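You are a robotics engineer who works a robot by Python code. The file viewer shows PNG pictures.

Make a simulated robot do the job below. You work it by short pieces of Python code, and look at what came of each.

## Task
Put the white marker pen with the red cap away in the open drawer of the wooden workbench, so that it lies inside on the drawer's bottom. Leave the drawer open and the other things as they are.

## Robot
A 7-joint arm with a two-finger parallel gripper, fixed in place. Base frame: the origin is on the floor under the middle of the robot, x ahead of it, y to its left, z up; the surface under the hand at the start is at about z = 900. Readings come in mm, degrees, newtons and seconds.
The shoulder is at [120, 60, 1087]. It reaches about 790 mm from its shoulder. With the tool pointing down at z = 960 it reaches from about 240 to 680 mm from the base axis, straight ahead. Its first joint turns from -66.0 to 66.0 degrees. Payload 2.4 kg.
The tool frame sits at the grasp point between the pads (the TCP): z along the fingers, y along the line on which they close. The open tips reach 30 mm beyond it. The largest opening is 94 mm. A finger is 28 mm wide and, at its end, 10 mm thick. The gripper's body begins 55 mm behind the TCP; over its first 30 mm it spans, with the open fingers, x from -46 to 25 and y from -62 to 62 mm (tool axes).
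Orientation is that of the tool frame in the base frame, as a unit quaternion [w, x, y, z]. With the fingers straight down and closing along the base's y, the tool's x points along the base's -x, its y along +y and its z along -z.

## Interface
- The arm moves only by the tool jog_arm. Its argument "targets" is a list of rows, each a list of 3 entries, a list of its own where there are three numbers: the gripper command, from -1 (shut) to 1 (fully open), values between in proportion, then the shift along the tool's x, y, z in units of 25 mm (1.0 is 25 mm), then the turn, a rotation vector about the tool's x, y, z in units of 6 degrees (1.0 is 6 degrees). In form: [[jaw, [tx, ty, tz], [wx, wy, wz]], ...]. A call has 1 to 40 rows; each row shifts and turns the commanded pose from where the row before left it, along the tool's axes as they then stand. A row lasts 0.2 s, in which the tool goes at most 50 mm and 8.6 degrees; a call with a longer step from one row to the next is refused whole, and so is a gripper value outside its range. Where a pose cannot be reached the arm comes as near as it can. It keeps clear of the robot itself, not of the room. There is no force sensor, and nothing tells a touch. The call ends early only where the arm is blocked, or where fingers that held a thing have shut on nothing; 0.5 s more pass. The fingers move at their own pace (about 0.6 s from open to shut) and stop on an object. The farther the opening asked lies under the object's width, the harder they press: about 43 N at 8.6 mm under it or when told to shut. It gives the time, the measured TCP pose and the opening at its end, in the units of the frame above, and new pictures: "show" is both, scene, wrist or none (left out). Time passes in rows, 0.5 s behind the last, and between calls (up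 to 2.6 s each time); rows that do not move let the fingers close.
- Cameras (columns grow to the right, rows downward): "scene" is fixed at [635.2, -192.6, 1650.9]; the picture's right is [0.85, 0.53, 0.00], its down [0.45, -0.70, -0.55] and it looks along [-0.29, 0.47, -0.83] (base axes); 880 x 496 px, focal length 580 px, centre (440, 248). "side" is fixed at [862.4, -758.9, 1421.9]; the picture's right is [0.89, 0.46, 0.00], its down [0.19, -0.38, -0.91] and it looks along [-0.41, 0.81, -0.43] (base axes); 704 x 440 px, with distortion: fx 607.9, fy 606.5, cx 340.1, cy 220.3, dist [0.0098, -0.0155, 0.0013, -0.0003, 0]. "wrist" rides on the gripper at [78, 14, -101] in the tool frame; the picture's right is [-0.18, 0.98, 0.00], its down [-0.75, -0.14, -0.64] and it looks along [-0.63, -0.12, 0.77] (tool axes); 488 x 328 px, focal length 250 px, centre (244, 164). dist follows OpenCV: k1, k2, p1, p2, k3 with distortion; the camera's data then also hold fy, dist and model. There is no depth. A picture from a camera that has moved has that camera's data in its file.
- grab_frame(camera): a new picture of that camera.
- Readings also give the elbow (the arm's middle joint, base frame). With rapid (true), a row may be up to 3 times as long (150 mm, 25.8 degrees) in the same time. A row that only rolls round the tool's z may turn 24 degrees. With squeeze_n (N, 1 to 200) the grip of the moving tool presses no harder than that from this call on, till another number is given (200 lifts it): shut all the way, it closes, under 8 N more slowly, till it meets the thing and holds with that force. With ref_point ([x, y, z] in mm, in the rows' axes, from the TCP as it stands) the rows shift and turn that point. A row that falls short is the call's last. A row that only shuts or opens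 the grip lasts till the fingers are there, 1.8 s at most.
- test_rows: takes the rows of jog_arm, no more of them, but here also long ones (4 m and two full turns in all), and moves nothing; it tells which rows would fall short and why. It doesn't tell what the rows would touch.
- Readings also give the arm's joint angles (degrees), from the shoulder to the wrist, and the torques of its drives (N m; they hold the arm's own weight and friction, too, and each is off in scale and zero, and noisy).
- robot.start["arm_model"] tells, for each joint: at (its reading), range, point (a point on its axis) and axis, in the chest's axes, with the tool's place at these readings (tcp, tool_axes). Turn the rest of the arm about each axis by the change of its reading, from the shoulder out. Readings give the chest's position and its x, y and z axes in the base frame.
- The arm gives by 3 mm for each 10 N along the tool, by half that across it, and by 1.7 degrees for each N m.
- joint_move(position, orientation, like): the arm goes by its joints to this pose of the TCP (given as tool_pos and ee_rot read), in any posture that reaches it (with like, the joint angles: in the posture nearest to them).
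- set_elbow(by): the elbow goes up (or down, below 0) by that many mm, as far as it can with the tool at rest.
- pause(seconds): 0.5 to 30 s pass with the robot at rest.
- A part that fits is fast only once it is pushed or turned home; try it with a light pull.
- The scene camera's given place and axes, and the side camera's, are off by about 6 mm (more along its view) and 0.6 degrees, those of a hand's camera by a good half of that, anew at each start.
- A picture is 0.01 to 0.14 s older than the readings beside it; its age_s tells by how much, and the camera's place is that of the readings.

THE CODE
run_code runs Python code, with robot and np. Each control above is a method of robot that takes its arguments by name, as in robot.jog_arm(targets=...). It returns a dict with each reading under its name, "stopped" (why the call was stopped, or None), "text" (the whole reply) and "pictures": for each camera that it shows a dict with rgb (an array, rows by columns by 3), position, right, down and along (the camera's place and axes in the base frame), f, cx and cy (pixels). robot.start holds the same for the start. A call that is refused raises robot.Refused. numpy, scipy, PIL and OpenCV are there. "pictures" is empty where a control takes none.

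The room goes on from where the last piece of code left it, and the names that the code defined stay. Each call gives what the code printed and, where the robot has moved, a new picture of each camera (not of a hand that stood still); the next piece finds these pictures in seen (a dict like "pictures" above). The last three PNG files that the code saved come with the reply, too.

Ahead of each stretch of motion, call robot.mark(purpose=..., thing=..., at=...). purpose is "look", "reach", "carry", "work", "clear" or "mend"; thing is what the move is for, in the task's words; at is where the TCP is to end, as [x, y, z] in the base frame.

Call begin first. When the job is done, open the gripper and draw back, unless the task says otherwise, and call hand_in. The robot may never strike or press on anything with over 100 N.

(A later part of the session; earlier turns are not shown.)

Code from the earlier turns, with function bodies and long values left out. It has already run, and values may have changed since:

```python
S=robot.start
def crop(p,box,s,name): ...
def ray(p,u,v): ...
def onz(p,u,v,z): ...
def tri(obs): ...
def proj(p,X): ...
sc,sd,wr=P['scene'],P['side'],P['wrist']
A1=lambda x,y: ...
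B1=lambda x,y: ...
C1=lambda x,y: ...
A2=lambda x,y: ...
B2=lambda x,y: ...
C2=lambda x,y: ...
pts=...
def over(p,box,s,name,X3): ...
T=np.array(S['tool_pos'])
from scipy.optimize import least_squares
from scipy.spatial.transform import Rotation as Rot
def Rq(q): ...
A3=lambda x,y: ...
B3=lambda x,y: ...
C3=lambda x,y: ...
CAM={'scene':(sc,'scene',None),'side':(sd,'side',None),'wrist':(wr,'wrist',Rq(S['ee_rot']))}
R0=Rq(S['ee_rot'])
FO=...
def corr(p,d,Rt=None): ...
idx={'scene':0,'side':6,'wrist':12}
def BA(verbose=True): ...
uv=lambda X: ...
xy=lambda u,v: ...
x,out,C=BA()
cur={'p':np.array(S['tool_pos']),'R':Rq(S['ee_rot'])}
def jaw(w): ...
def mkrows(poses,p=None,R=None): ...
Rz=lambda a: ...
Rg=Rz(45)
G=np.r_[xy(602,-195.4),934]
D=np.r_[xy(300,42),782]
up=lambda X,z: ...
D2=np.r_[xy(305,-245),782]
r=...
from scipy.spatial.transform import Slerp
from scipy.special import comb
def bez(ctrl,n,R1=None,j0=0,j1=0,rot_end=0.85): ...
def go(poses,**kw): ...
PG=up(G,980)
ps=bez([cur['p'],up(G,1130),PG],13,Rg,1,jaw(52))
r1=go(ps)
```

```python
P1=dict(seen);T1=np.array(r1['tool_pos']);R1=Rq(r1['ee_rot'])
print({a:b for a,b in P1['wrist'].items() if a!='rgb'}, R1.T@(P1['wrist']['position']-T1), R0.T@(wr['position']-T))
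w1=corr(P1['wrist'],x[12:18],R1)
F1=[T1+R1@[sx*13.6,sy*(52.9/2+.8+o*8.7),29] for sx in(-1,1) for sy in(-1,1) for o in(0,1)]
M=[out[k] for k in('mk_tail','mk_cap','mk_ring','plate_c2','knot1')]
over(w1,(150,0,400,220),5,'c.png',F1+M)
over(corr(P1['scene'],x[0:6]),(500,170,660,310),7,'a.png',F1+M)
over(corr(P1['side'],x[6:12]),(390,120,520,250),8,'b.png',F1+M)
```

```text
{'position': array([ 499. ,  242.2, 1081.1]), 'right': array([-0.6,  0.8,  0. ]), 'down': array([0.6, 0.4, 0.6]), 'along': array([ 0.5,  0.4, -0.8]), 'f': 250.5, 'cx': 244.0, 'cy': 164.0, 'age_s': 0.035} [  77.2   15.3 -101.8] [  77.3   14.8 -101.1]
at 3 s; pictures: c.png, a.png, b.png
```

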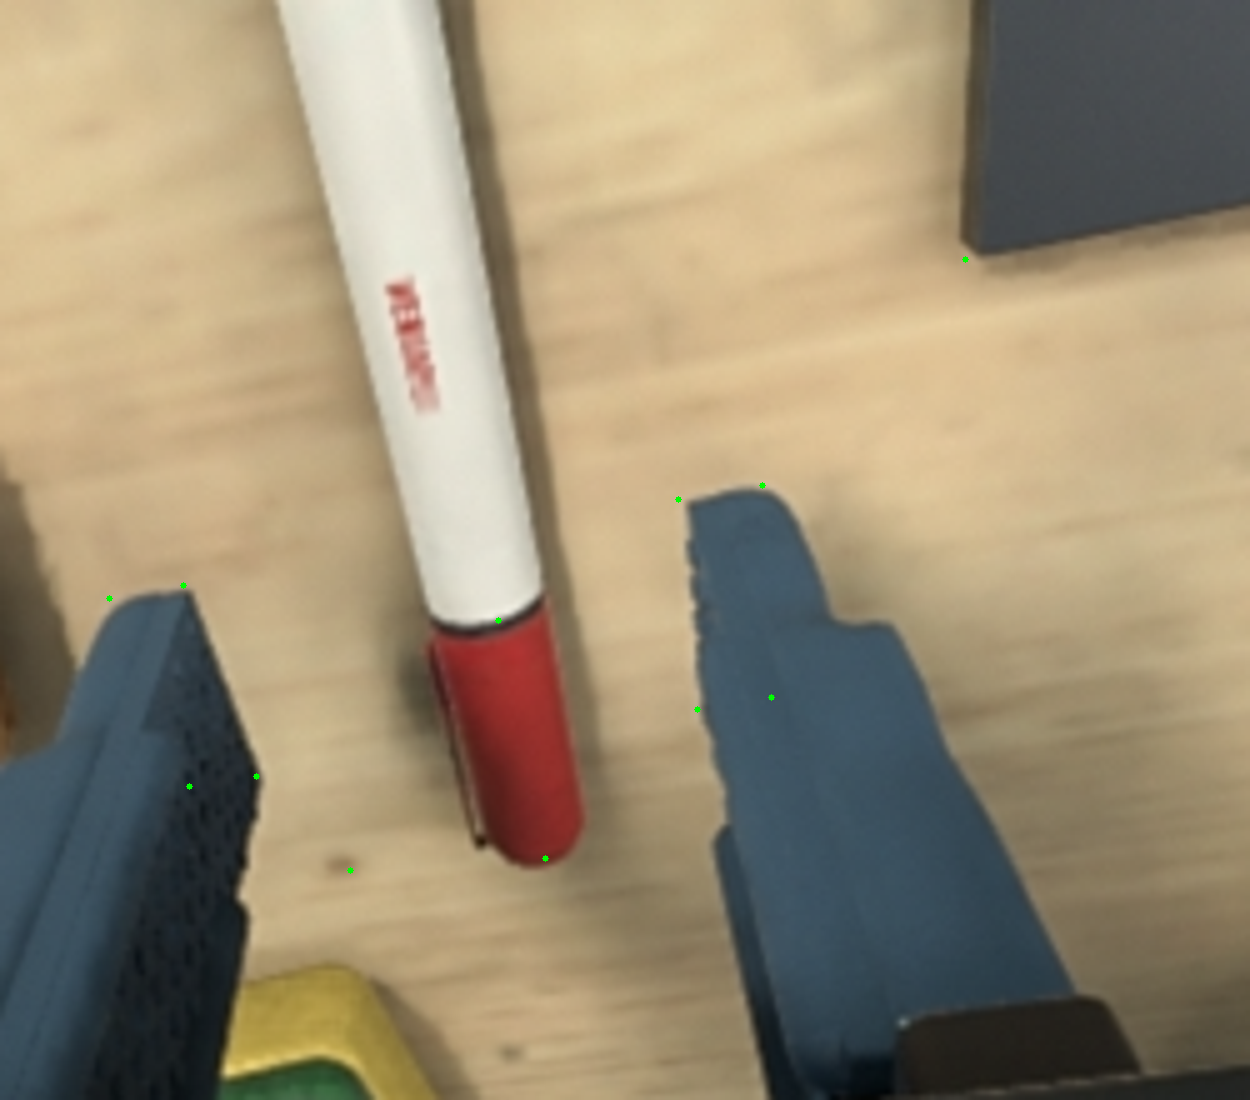

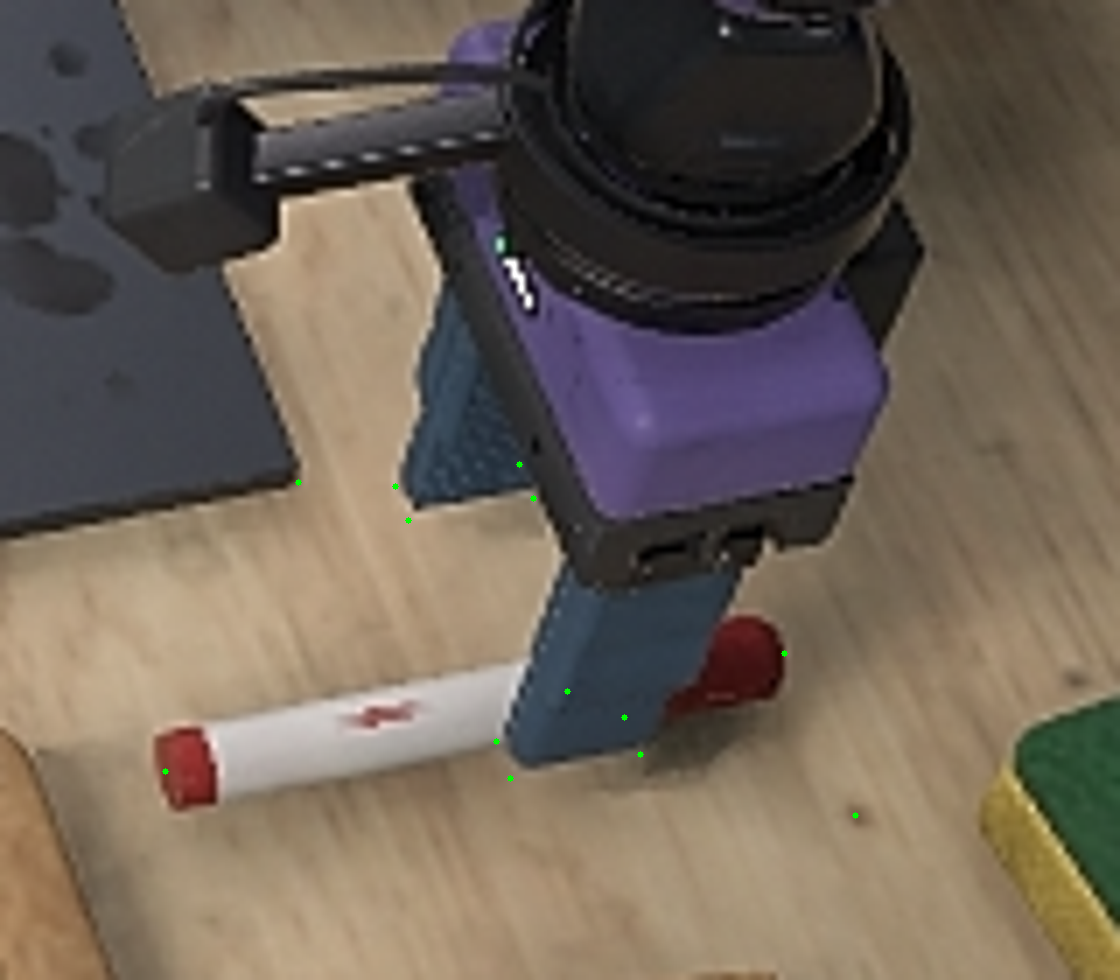

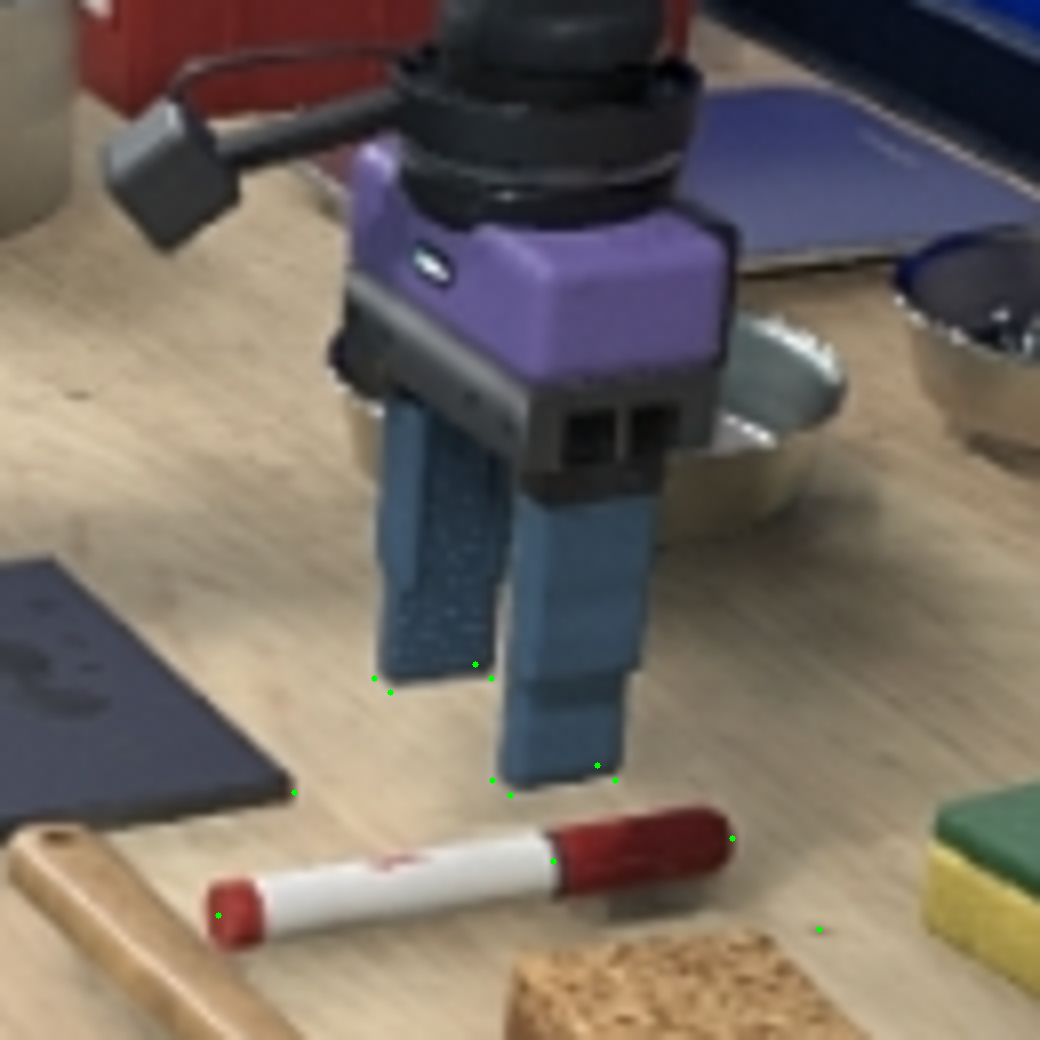

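```python
CAM['w1']=(P1['wrist'],'wrist',R1)
C4=lambda x,y:('w1',150+x/5,y/5);A4=lambda x,y:('scene',500+x/7,170+y/7);B4=lambda x,y:('side',390+x/8,120+y/8)
pts['knot1'].append(C4(339,865))
pts['knot6']=[A1(1041,281),C4(511,1053)]
pts['plate_c2top']=[A1(376,97),B1(327,192),C1(612,150),C4(983,255)]
pts['plate_c2']=[A1(374,113),B1(326,209),C4(962,238)]
pts.pop('plate_c1')
W=52.9
FO+=[(*C4(188,590),T1,R1,W,1,-1,0),(*C4(261,775),T1,R1,W,-1,-1,0),(*C4(687,502),T1,R1,W,1,1,0),
     (*A4(416,510),T1,R1,W,1,1,0),(*A4(521,770),T1,R1,W,1,-1,1),(*A4(648,745),T1,R1,W,-1,-1,1),
     (*B4(396,686),T1,R1,W,1,1,0),(*B4(494,673),T1,R1,W,-1,1,0),(*B4(517,791),T1,R1,W,1,-1,1),(*B4(621,775),T1,R1,W,-1,-1,1)]
x,out,C=BA()
for a,b in((C4(277,0),C4(438,0)),(C4(428,610),C4(542,590))):
    p,q=onz(C['w1'],a[1],a[2],909),onz(C['w1'],b[1],b[2],909);print(uv(p),uv(q),uv((p+q)/2))
print(uv(T1))
```

```text
[6.31, -4.4, -4.17, 0.16, 0.0, 0.05, 0.4, -0.34, 6.65, -0.1, 0.55, 0.03, -1.53, 1.96, 8.21, 0.23, 0.04, 0.6, 13.47, 0.91, 9.14, 29.14, 900.95] 22.926121097707963
mk_tail [514.5 236.4 909.5] uv [ 531.  -196.6] [0.1, 0.1, 0.1]
mk_cap [612.9 334.1 908.9] uv [ 669.6 -197.2] [0.4, 0.5, 0.2]
mk_ring [577.7 299.9 909.8] uv [ 620.5 -196.5] [0.2, 0.3, 0.7]
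plate_c2 [502.6 322.2 902.1] uv [ 583.2 -127.6] [0.4, 0.1, 0.1]
plate_c3 [320.5 365.5 906.2] uv [485.1  31.9] [0.1, 0.1, 0.1]
brush_hole [487.5 198.9 941.3] uv [ 485.4 -204.1] [0.1, 0.1, 0.2]
knot1 [641.6 310.1 901. ] uv [ 672.9 -234.4] [0.2, 0.2, 0.4, 0.2]
knot3 [253.7 343.7 900.9] uv [422.4  63.6] [0.3, 0.1, 0.1]
pen_tip [330.9  70.  752.3] uv [ 283.5 -184.5] [0.2, 0.2, 0.3]
pen_er [265.5 233.6 753.2] uv [353.  -22.5] [0.5, 0.4, 0.2]
dr_far_top [ 47.7 210.9 833.6] uv [182.9 115.4] [0.5, 0.7]
dr_near_top [352.7 -96.5 833.1] uv [ 181.2 -317.6] [0.5, 0.2, 0.6]
front_far [ 31.7 207.6 859.1] uv [169.2 124.4] [0.1, 0.2]
front_near [ 347.8 -109.8  857.6] uv [ 168.3 -323.6] [0.2, 0.2]
front_spot [238.2   0.9 859.1] uv [ 169.1 -167.8] [0.0, 0.1]
knot2 [403.3 213.1 901. ] uv [ 435.8 -134.5] [0.2, 0.1, 0.1]
knot4 [511.  158.4 900.9] uv [ 473.3 -249.3] [0.1, 0.1]
knot5 [510.  105.3 901. ] uv [ 435.1 -286.1] [0.0, 0.1]
knot6 [668.2 367.3 901. ] uv [ 732.2 -212.7] [0.1, 0.1]
plate_c2top [502.3 323.  908.1] uv [ 583.6 -126.8] [0.2, 0.4, 0.4, 0.1]
[ 540.6 -204.9] [ 544.1 -187.5] [ 542.4 -196.2]
[ 619.1 -205.4] [ 619.1 -188.1] [ 619.1 -196.7]
[ 601.3 -197.4]
at 3 s; pictures: none, as the robot has not moved
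```

```python
ps=bez([cur['p'],G],4,None,jaw(52),jaw(52))+[(G,Rg,-1)]
r2=go(ps,squeeze_n=25)
```

```text
t: 6.0
tool_pos: [563.3, 286.6, 933.4]
ee_rot: [-0.001, -0.38, 0.925, 0.0]
width: 15.8
joint angles: [-10.7, -20.6, 58.6, 62.7, 0.1, 58.6, -13.7]
joint torques: [0.28, 0.44, -10.58, -4.1, 0.05, 0.08, 0.01]
elbow: [356.4, 159.6, 1247.4]
joints allow a turn about the tool's z of: [190.0, -160.0]
chest position: [-0.5, 0.3, 1119.7]
chest axes: [[1.0, 0.0, 0.0], [0.0, 1.0, 0.0], [0.0, 0.0, 1.0]]
at 6 s; pictures: scene, wrist, side
```

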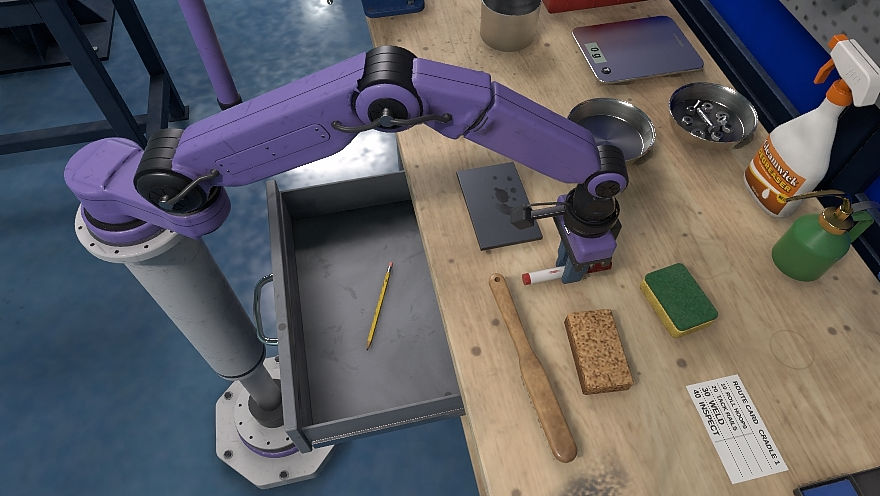

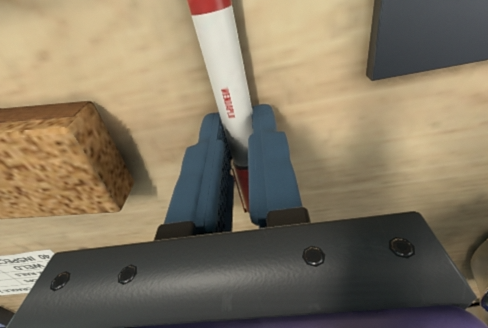

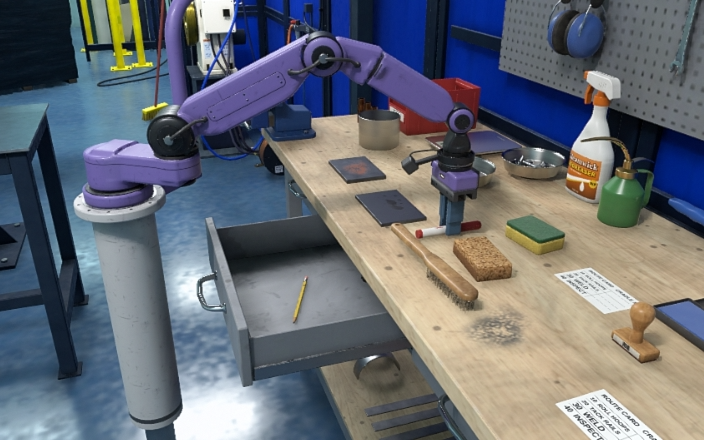

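```python
P2=dict(seen)
print('dark thing',uv(onz(C['side'],363,279,752)))
D=np.r_[xy(300,-247),782];PD=up(D,815)
ps=bez([G,up(G,1040),up(G,1060),up(D,1060),up(D,1040),up(D,960),PD],22,None,-1,-1)
for p,r in zip(ps,mkrows(ps)): print(uv(p[0]),'marker underside z',round(p[0][2]-33),'step',round(np.linalg.norm(r[1])*25))
print(robot.test_rows(targets=mkrows(ps+[(D,Rg,-1)]))['text'])
```

```text
dark thing [467.  -70.1]
[ 602.  -195.4] marker underside z 904 step 3
[ 601.9 -195.4] marker underside z 914 step 9
[ 601.4 -195.5] marker underside z 929 step 15
[ 598.4 -196. ] marker underside z 949 step 20
[ 588.3 -197.7] marker underside z 971 step 24
[ 567.3 -201.3] marker underside z 989 step 28
[ 538.9 -206.2] marker underside z 1000 step 31
[ 506.4 -211.7] marker underside z 1007 step 34
[ 471.5 -217.7] marker underside z 1010 step 36
[ 435.3 -223.9] marker underside z 1009 step 37
[ 398.8 -230.1] marker underside z 1004 step 37
[ 363.5 -236.1] marker underside z 994 step 37
[ 332.9 -241.4] marker underside z 975 step 37
[ 312.9 -244.8] marker underside z 946 step 35
[ 304.2 -246.3] marker underside z 913 step 34
[ 301.2 -246.8] marker underside z 882 step 31
[ 300.3 -247. ] marker underside z 854 step 28
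[ 300. -247.] marker underside z 830 step 24
[ 300. -247.] marker underside z 810 step 20
[ 300. -247.] marker underside z 795 step 15
[ 300. -247.] marker underside z 785 step 9
[ 300. -247.] marker underside z 782 step 3
every row is in reach
at 6 s; pictures: scene, wrist, side
```

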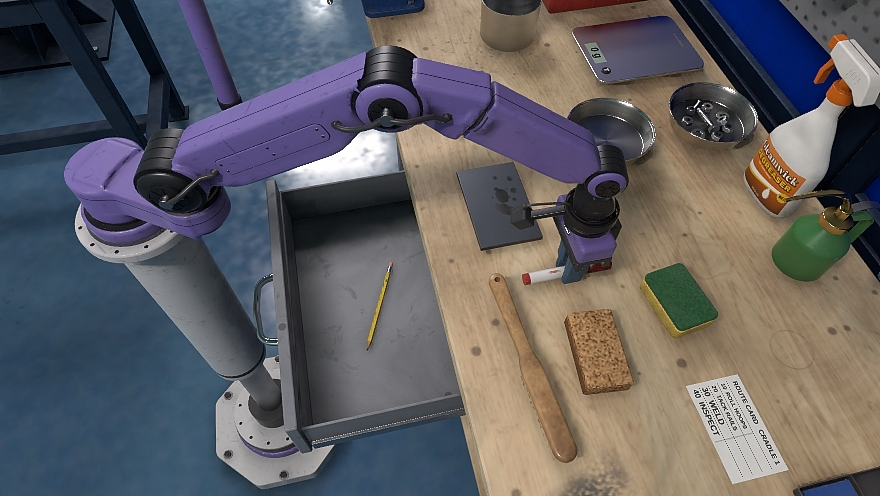

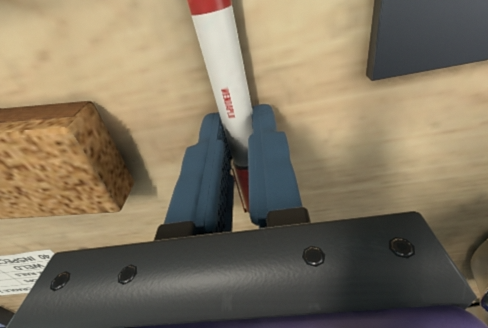

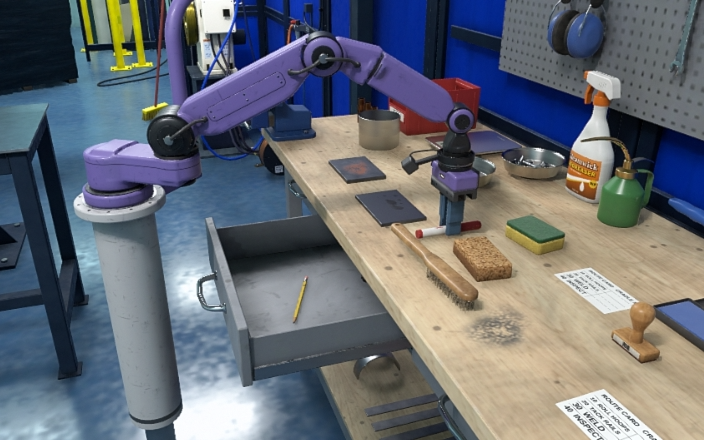

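```python
robot.mark(purpose='carry',thing='white marker pen with the red cap',at=D.tolist())
r3=go(ps)
```

```text
t: 10.9
tool_pos: [386.8, 36.7, 813.9]
ee_rot: [0.0, -0.382, 0.924, 0.0]
width: 15.8
joint angles: [17.2, -33.8, 51.3, 128.8, 1.5, -0.1, -29.8]
joint torques: [0.3, 0.43, -6.97, -0.97, 0.02, 0.09, 0.01]
elbow: [361.0, 29.7, 1282.5]
joints allow a turn about the tool's z of: [360.0, -310.0]
chest position: [-0.5, 0.3, 1119.7]
chest axes: [[1.0, 0.0, 0.0], [0.0, 1.0, 0.0], [0.0, 0.0, 1.0]]
at 11 s; pictures: scene, wrist, side
```

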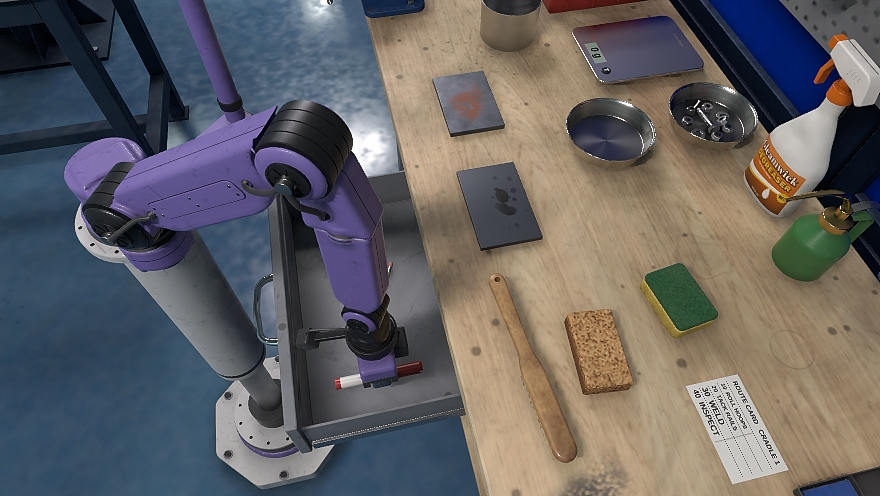

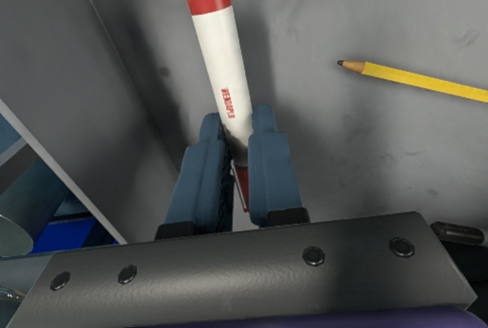

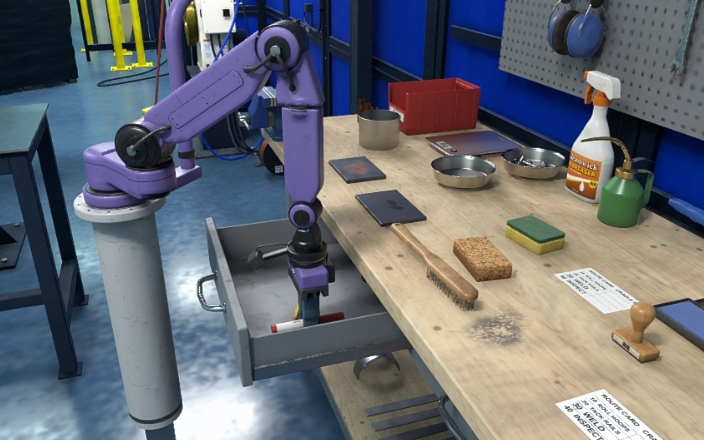

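```python
P3=dict(seen);T3=np.array(r3['tool_pos']);R3=Rq(r3['ee_rot'])
w3=corr(P3['wrist'],x[12:18],R3)
print(proj(w3,out['pen_tip']))
over(w3,(300,30,488,220),6,'c.png',[out['pen_tip']])
over(w3,(0,0,250,250),4,'a.png',[np.r_[xy(u,-316),z] for u in(240,260,280,300,350,400,450) for z in(748.5,833)])
crop(P3['side'],(200,200,400,380),6,'b.png')
```

```text
[337.5  62.3]
at 11 s; pictures: c.png, a.png, b.png
```

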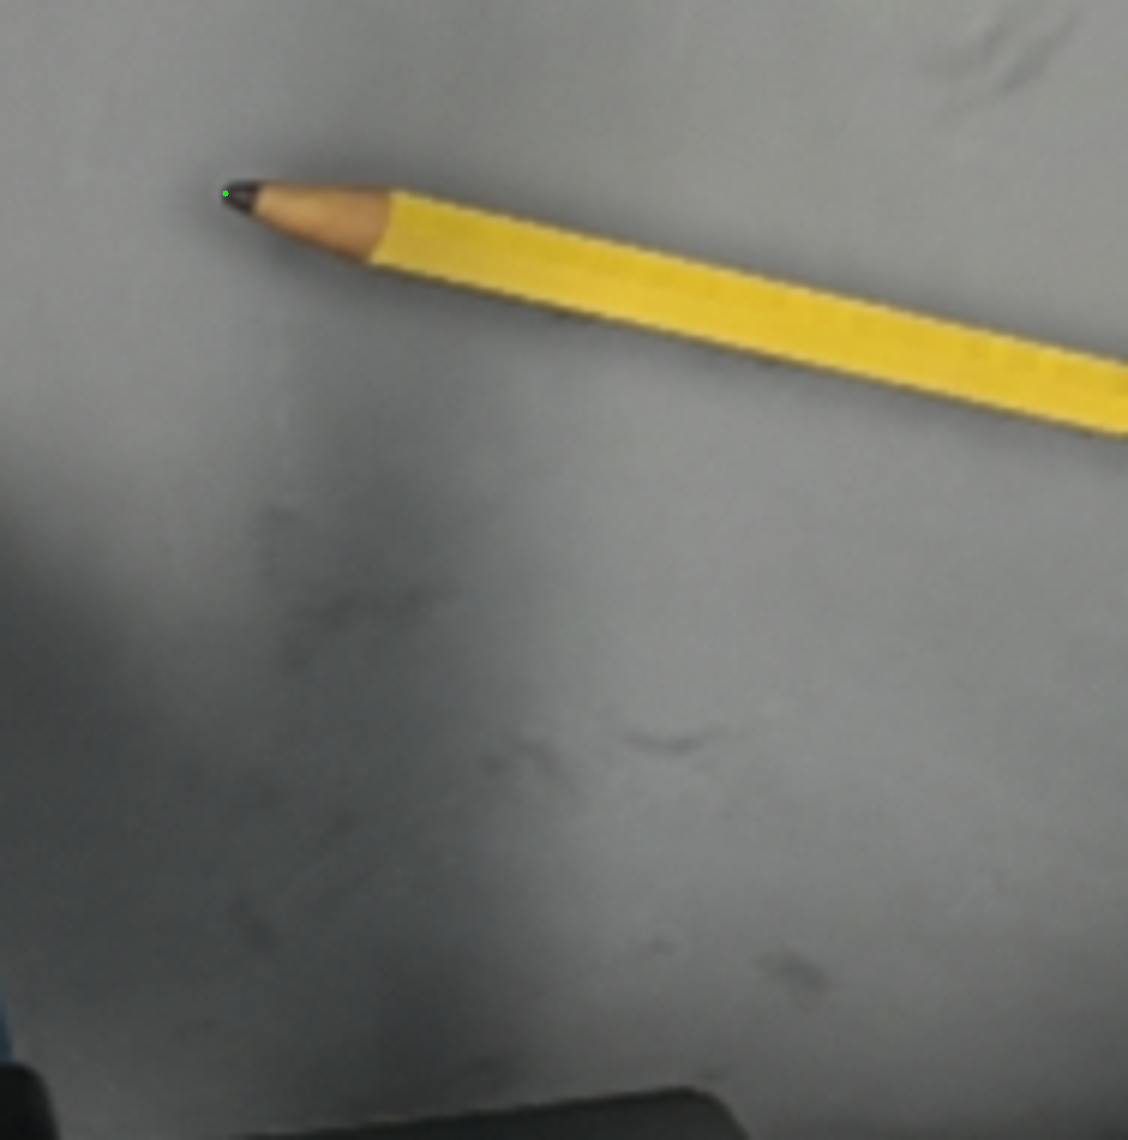

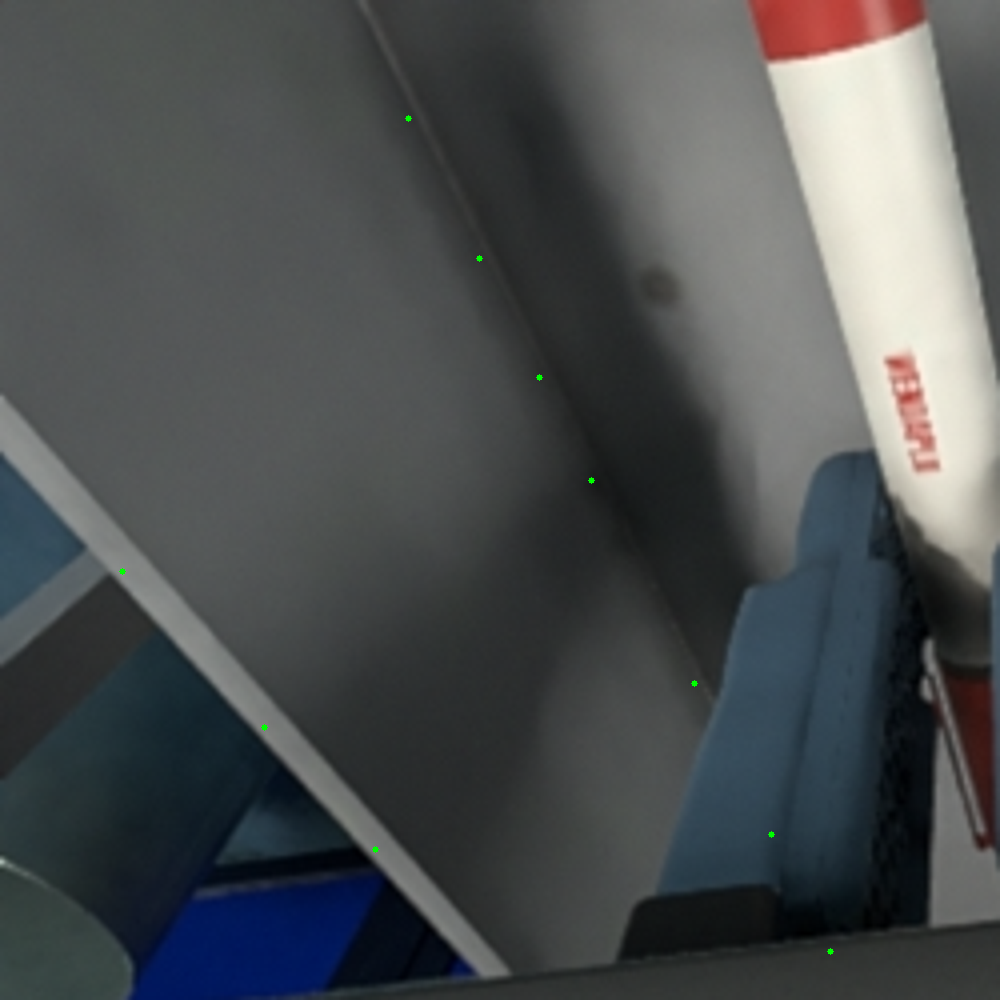

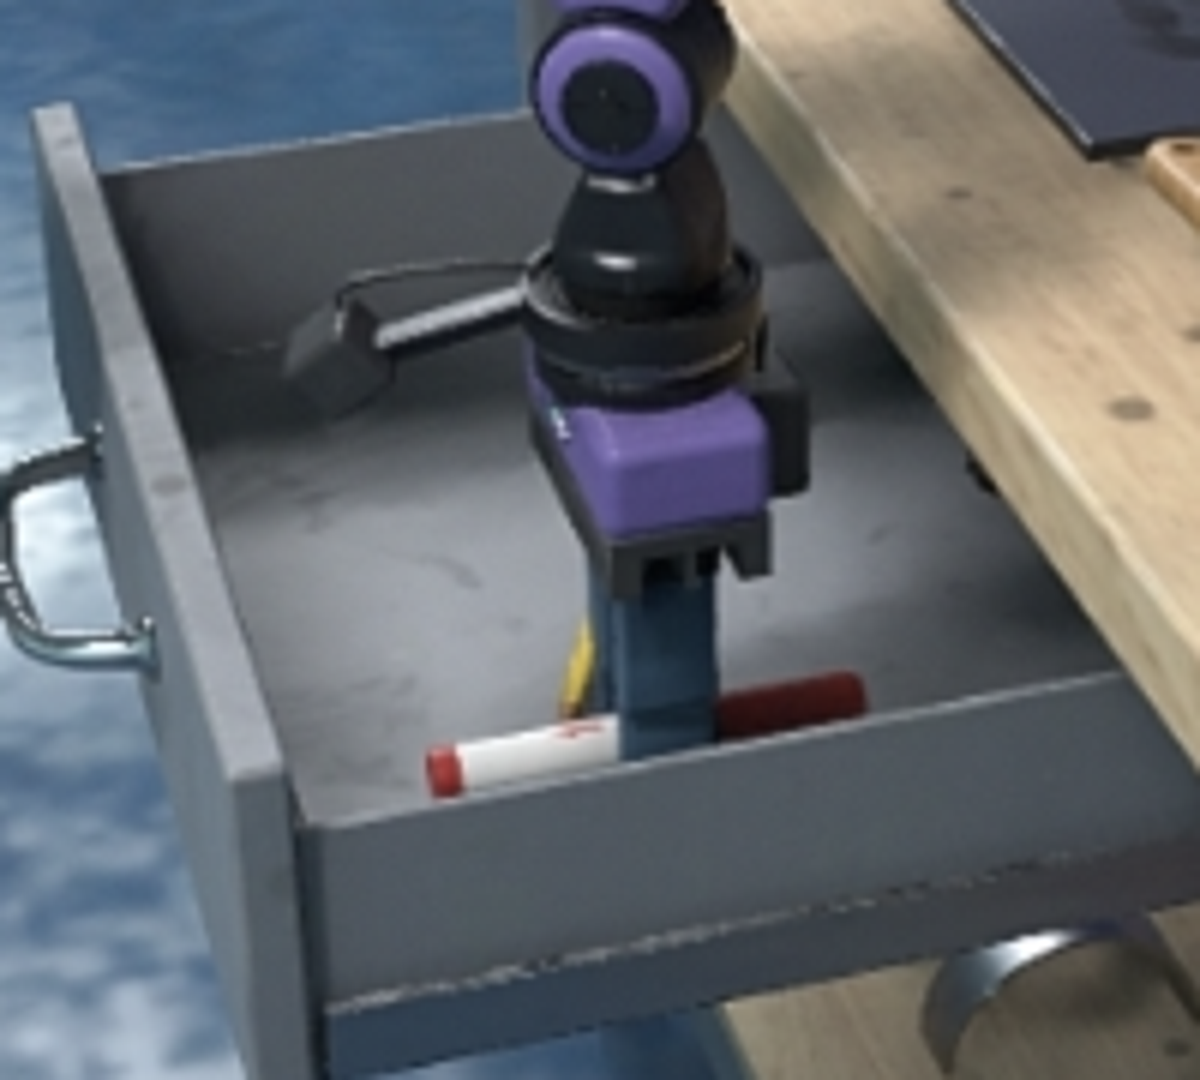

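```python
D=up(D,781.6)
r4=go(bez([cur['p'],D],5,None,-1,-1))
```

```text
t: 12.3
tool_pos: [386.9, 37.3, 780.6]
ee_rot: [0.001, -0.382, 0.924, 0.001]
width: 15.8
joint angles: [11.9, -26.4, 58.5, 126.9, -0.6, -5.4, -29.8]
joint torques: [0.44, 0.01, -7.5, -0.07, 0.08, 0.03, 0.01]
elbow: [387.8, 38.9, 1249.3]
joints allow a turn about the tool's z of: [220.0, -310.0]
chest position: [-0.5, 0.3, 1119.7]
chest axes: [[1.0, 0.0, 0.0], [0.0, 1.0, 0.0], [0.0, 0.0, 1.0]]
at 12 s; pictures: scene, wrist, side
```

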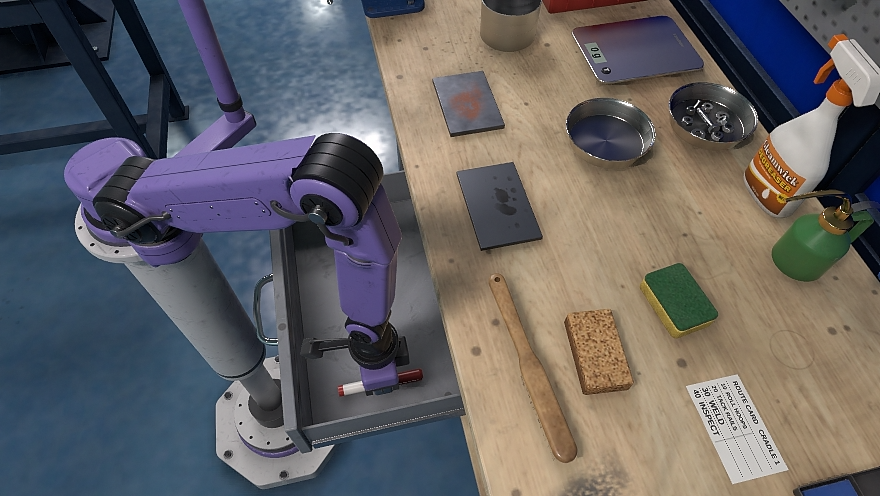

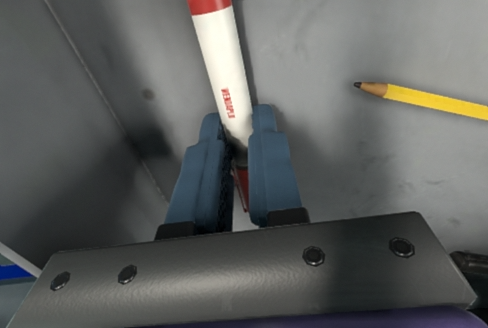

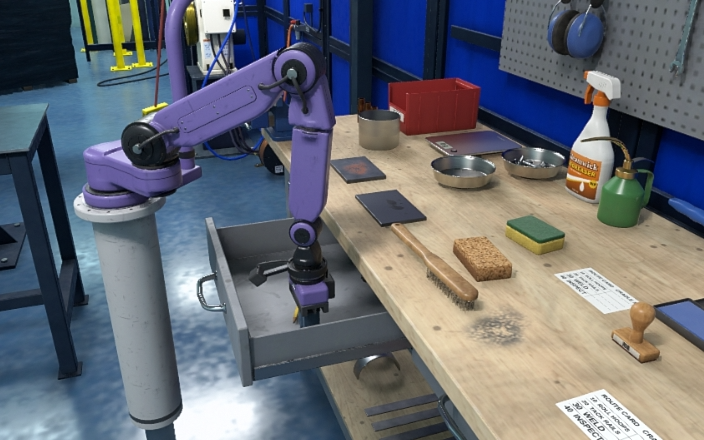

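```python
E=up(D,1010)
robot.mark(purpose='clear',thing='white marker pen with the red cap',at=E.tolist())
ps=[(D,Rg,jaw(40))]+[(p,R,jaw(40) if p[2]<900 else 1.0) for p,R,j in bez([D,E],10)]
r5=go(ps)
```

```text
t: 15.3
tool_pos: [385.6, 35.4, 1010.5]
ee_rot: [-0.002, -0.382, 0.924, -0.001]
width: 94.2
joint angles: [11.1, -24.8, 9.6, 132.1, -0.2, 38.4, -31.0]
joint torques: [0.11, 0.38, -4.69, -3.4, 0.07, 0.09, -0.03]
elbow: [206.2, -6.1, 1404.4]
joints allow a turn about the tool's z of: [220.0, -150.0]
chest position: [-0.5, 0.3, 1119.7]
chest axes: [[1.0, 0.0, 0.0], [0.0, 1.0, 0.0], [0.0, 0.0, 1.0]]
at 15 s; pictures: scene, wrist, side
```

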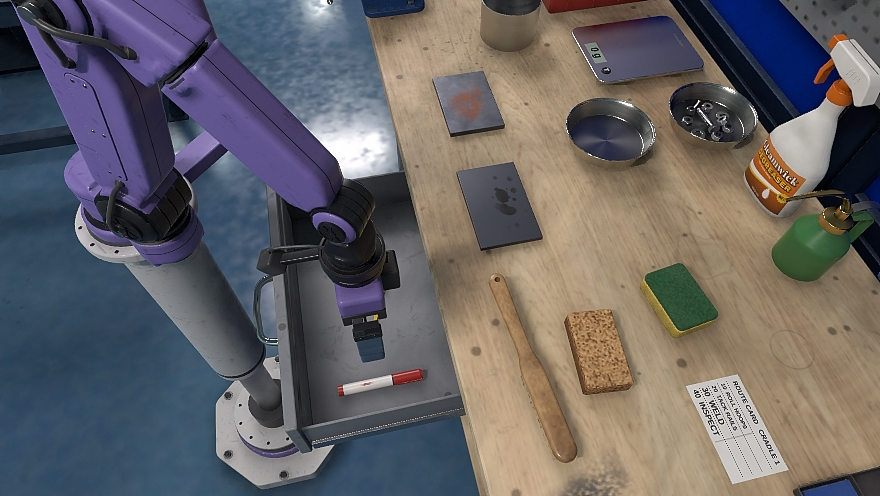

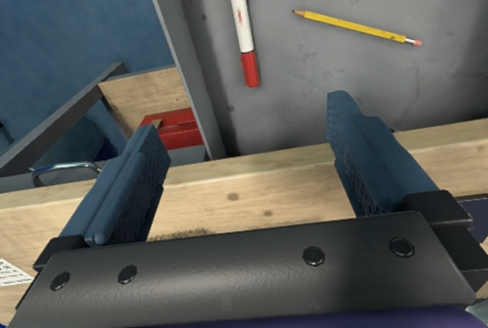

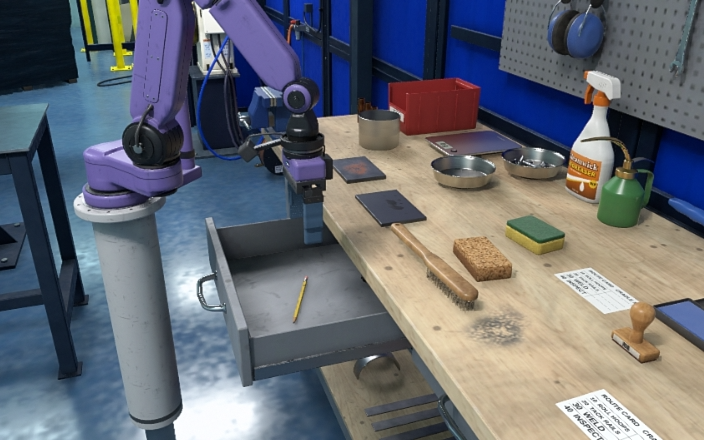

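Request:
hand_in()

```text
Handed in.
```

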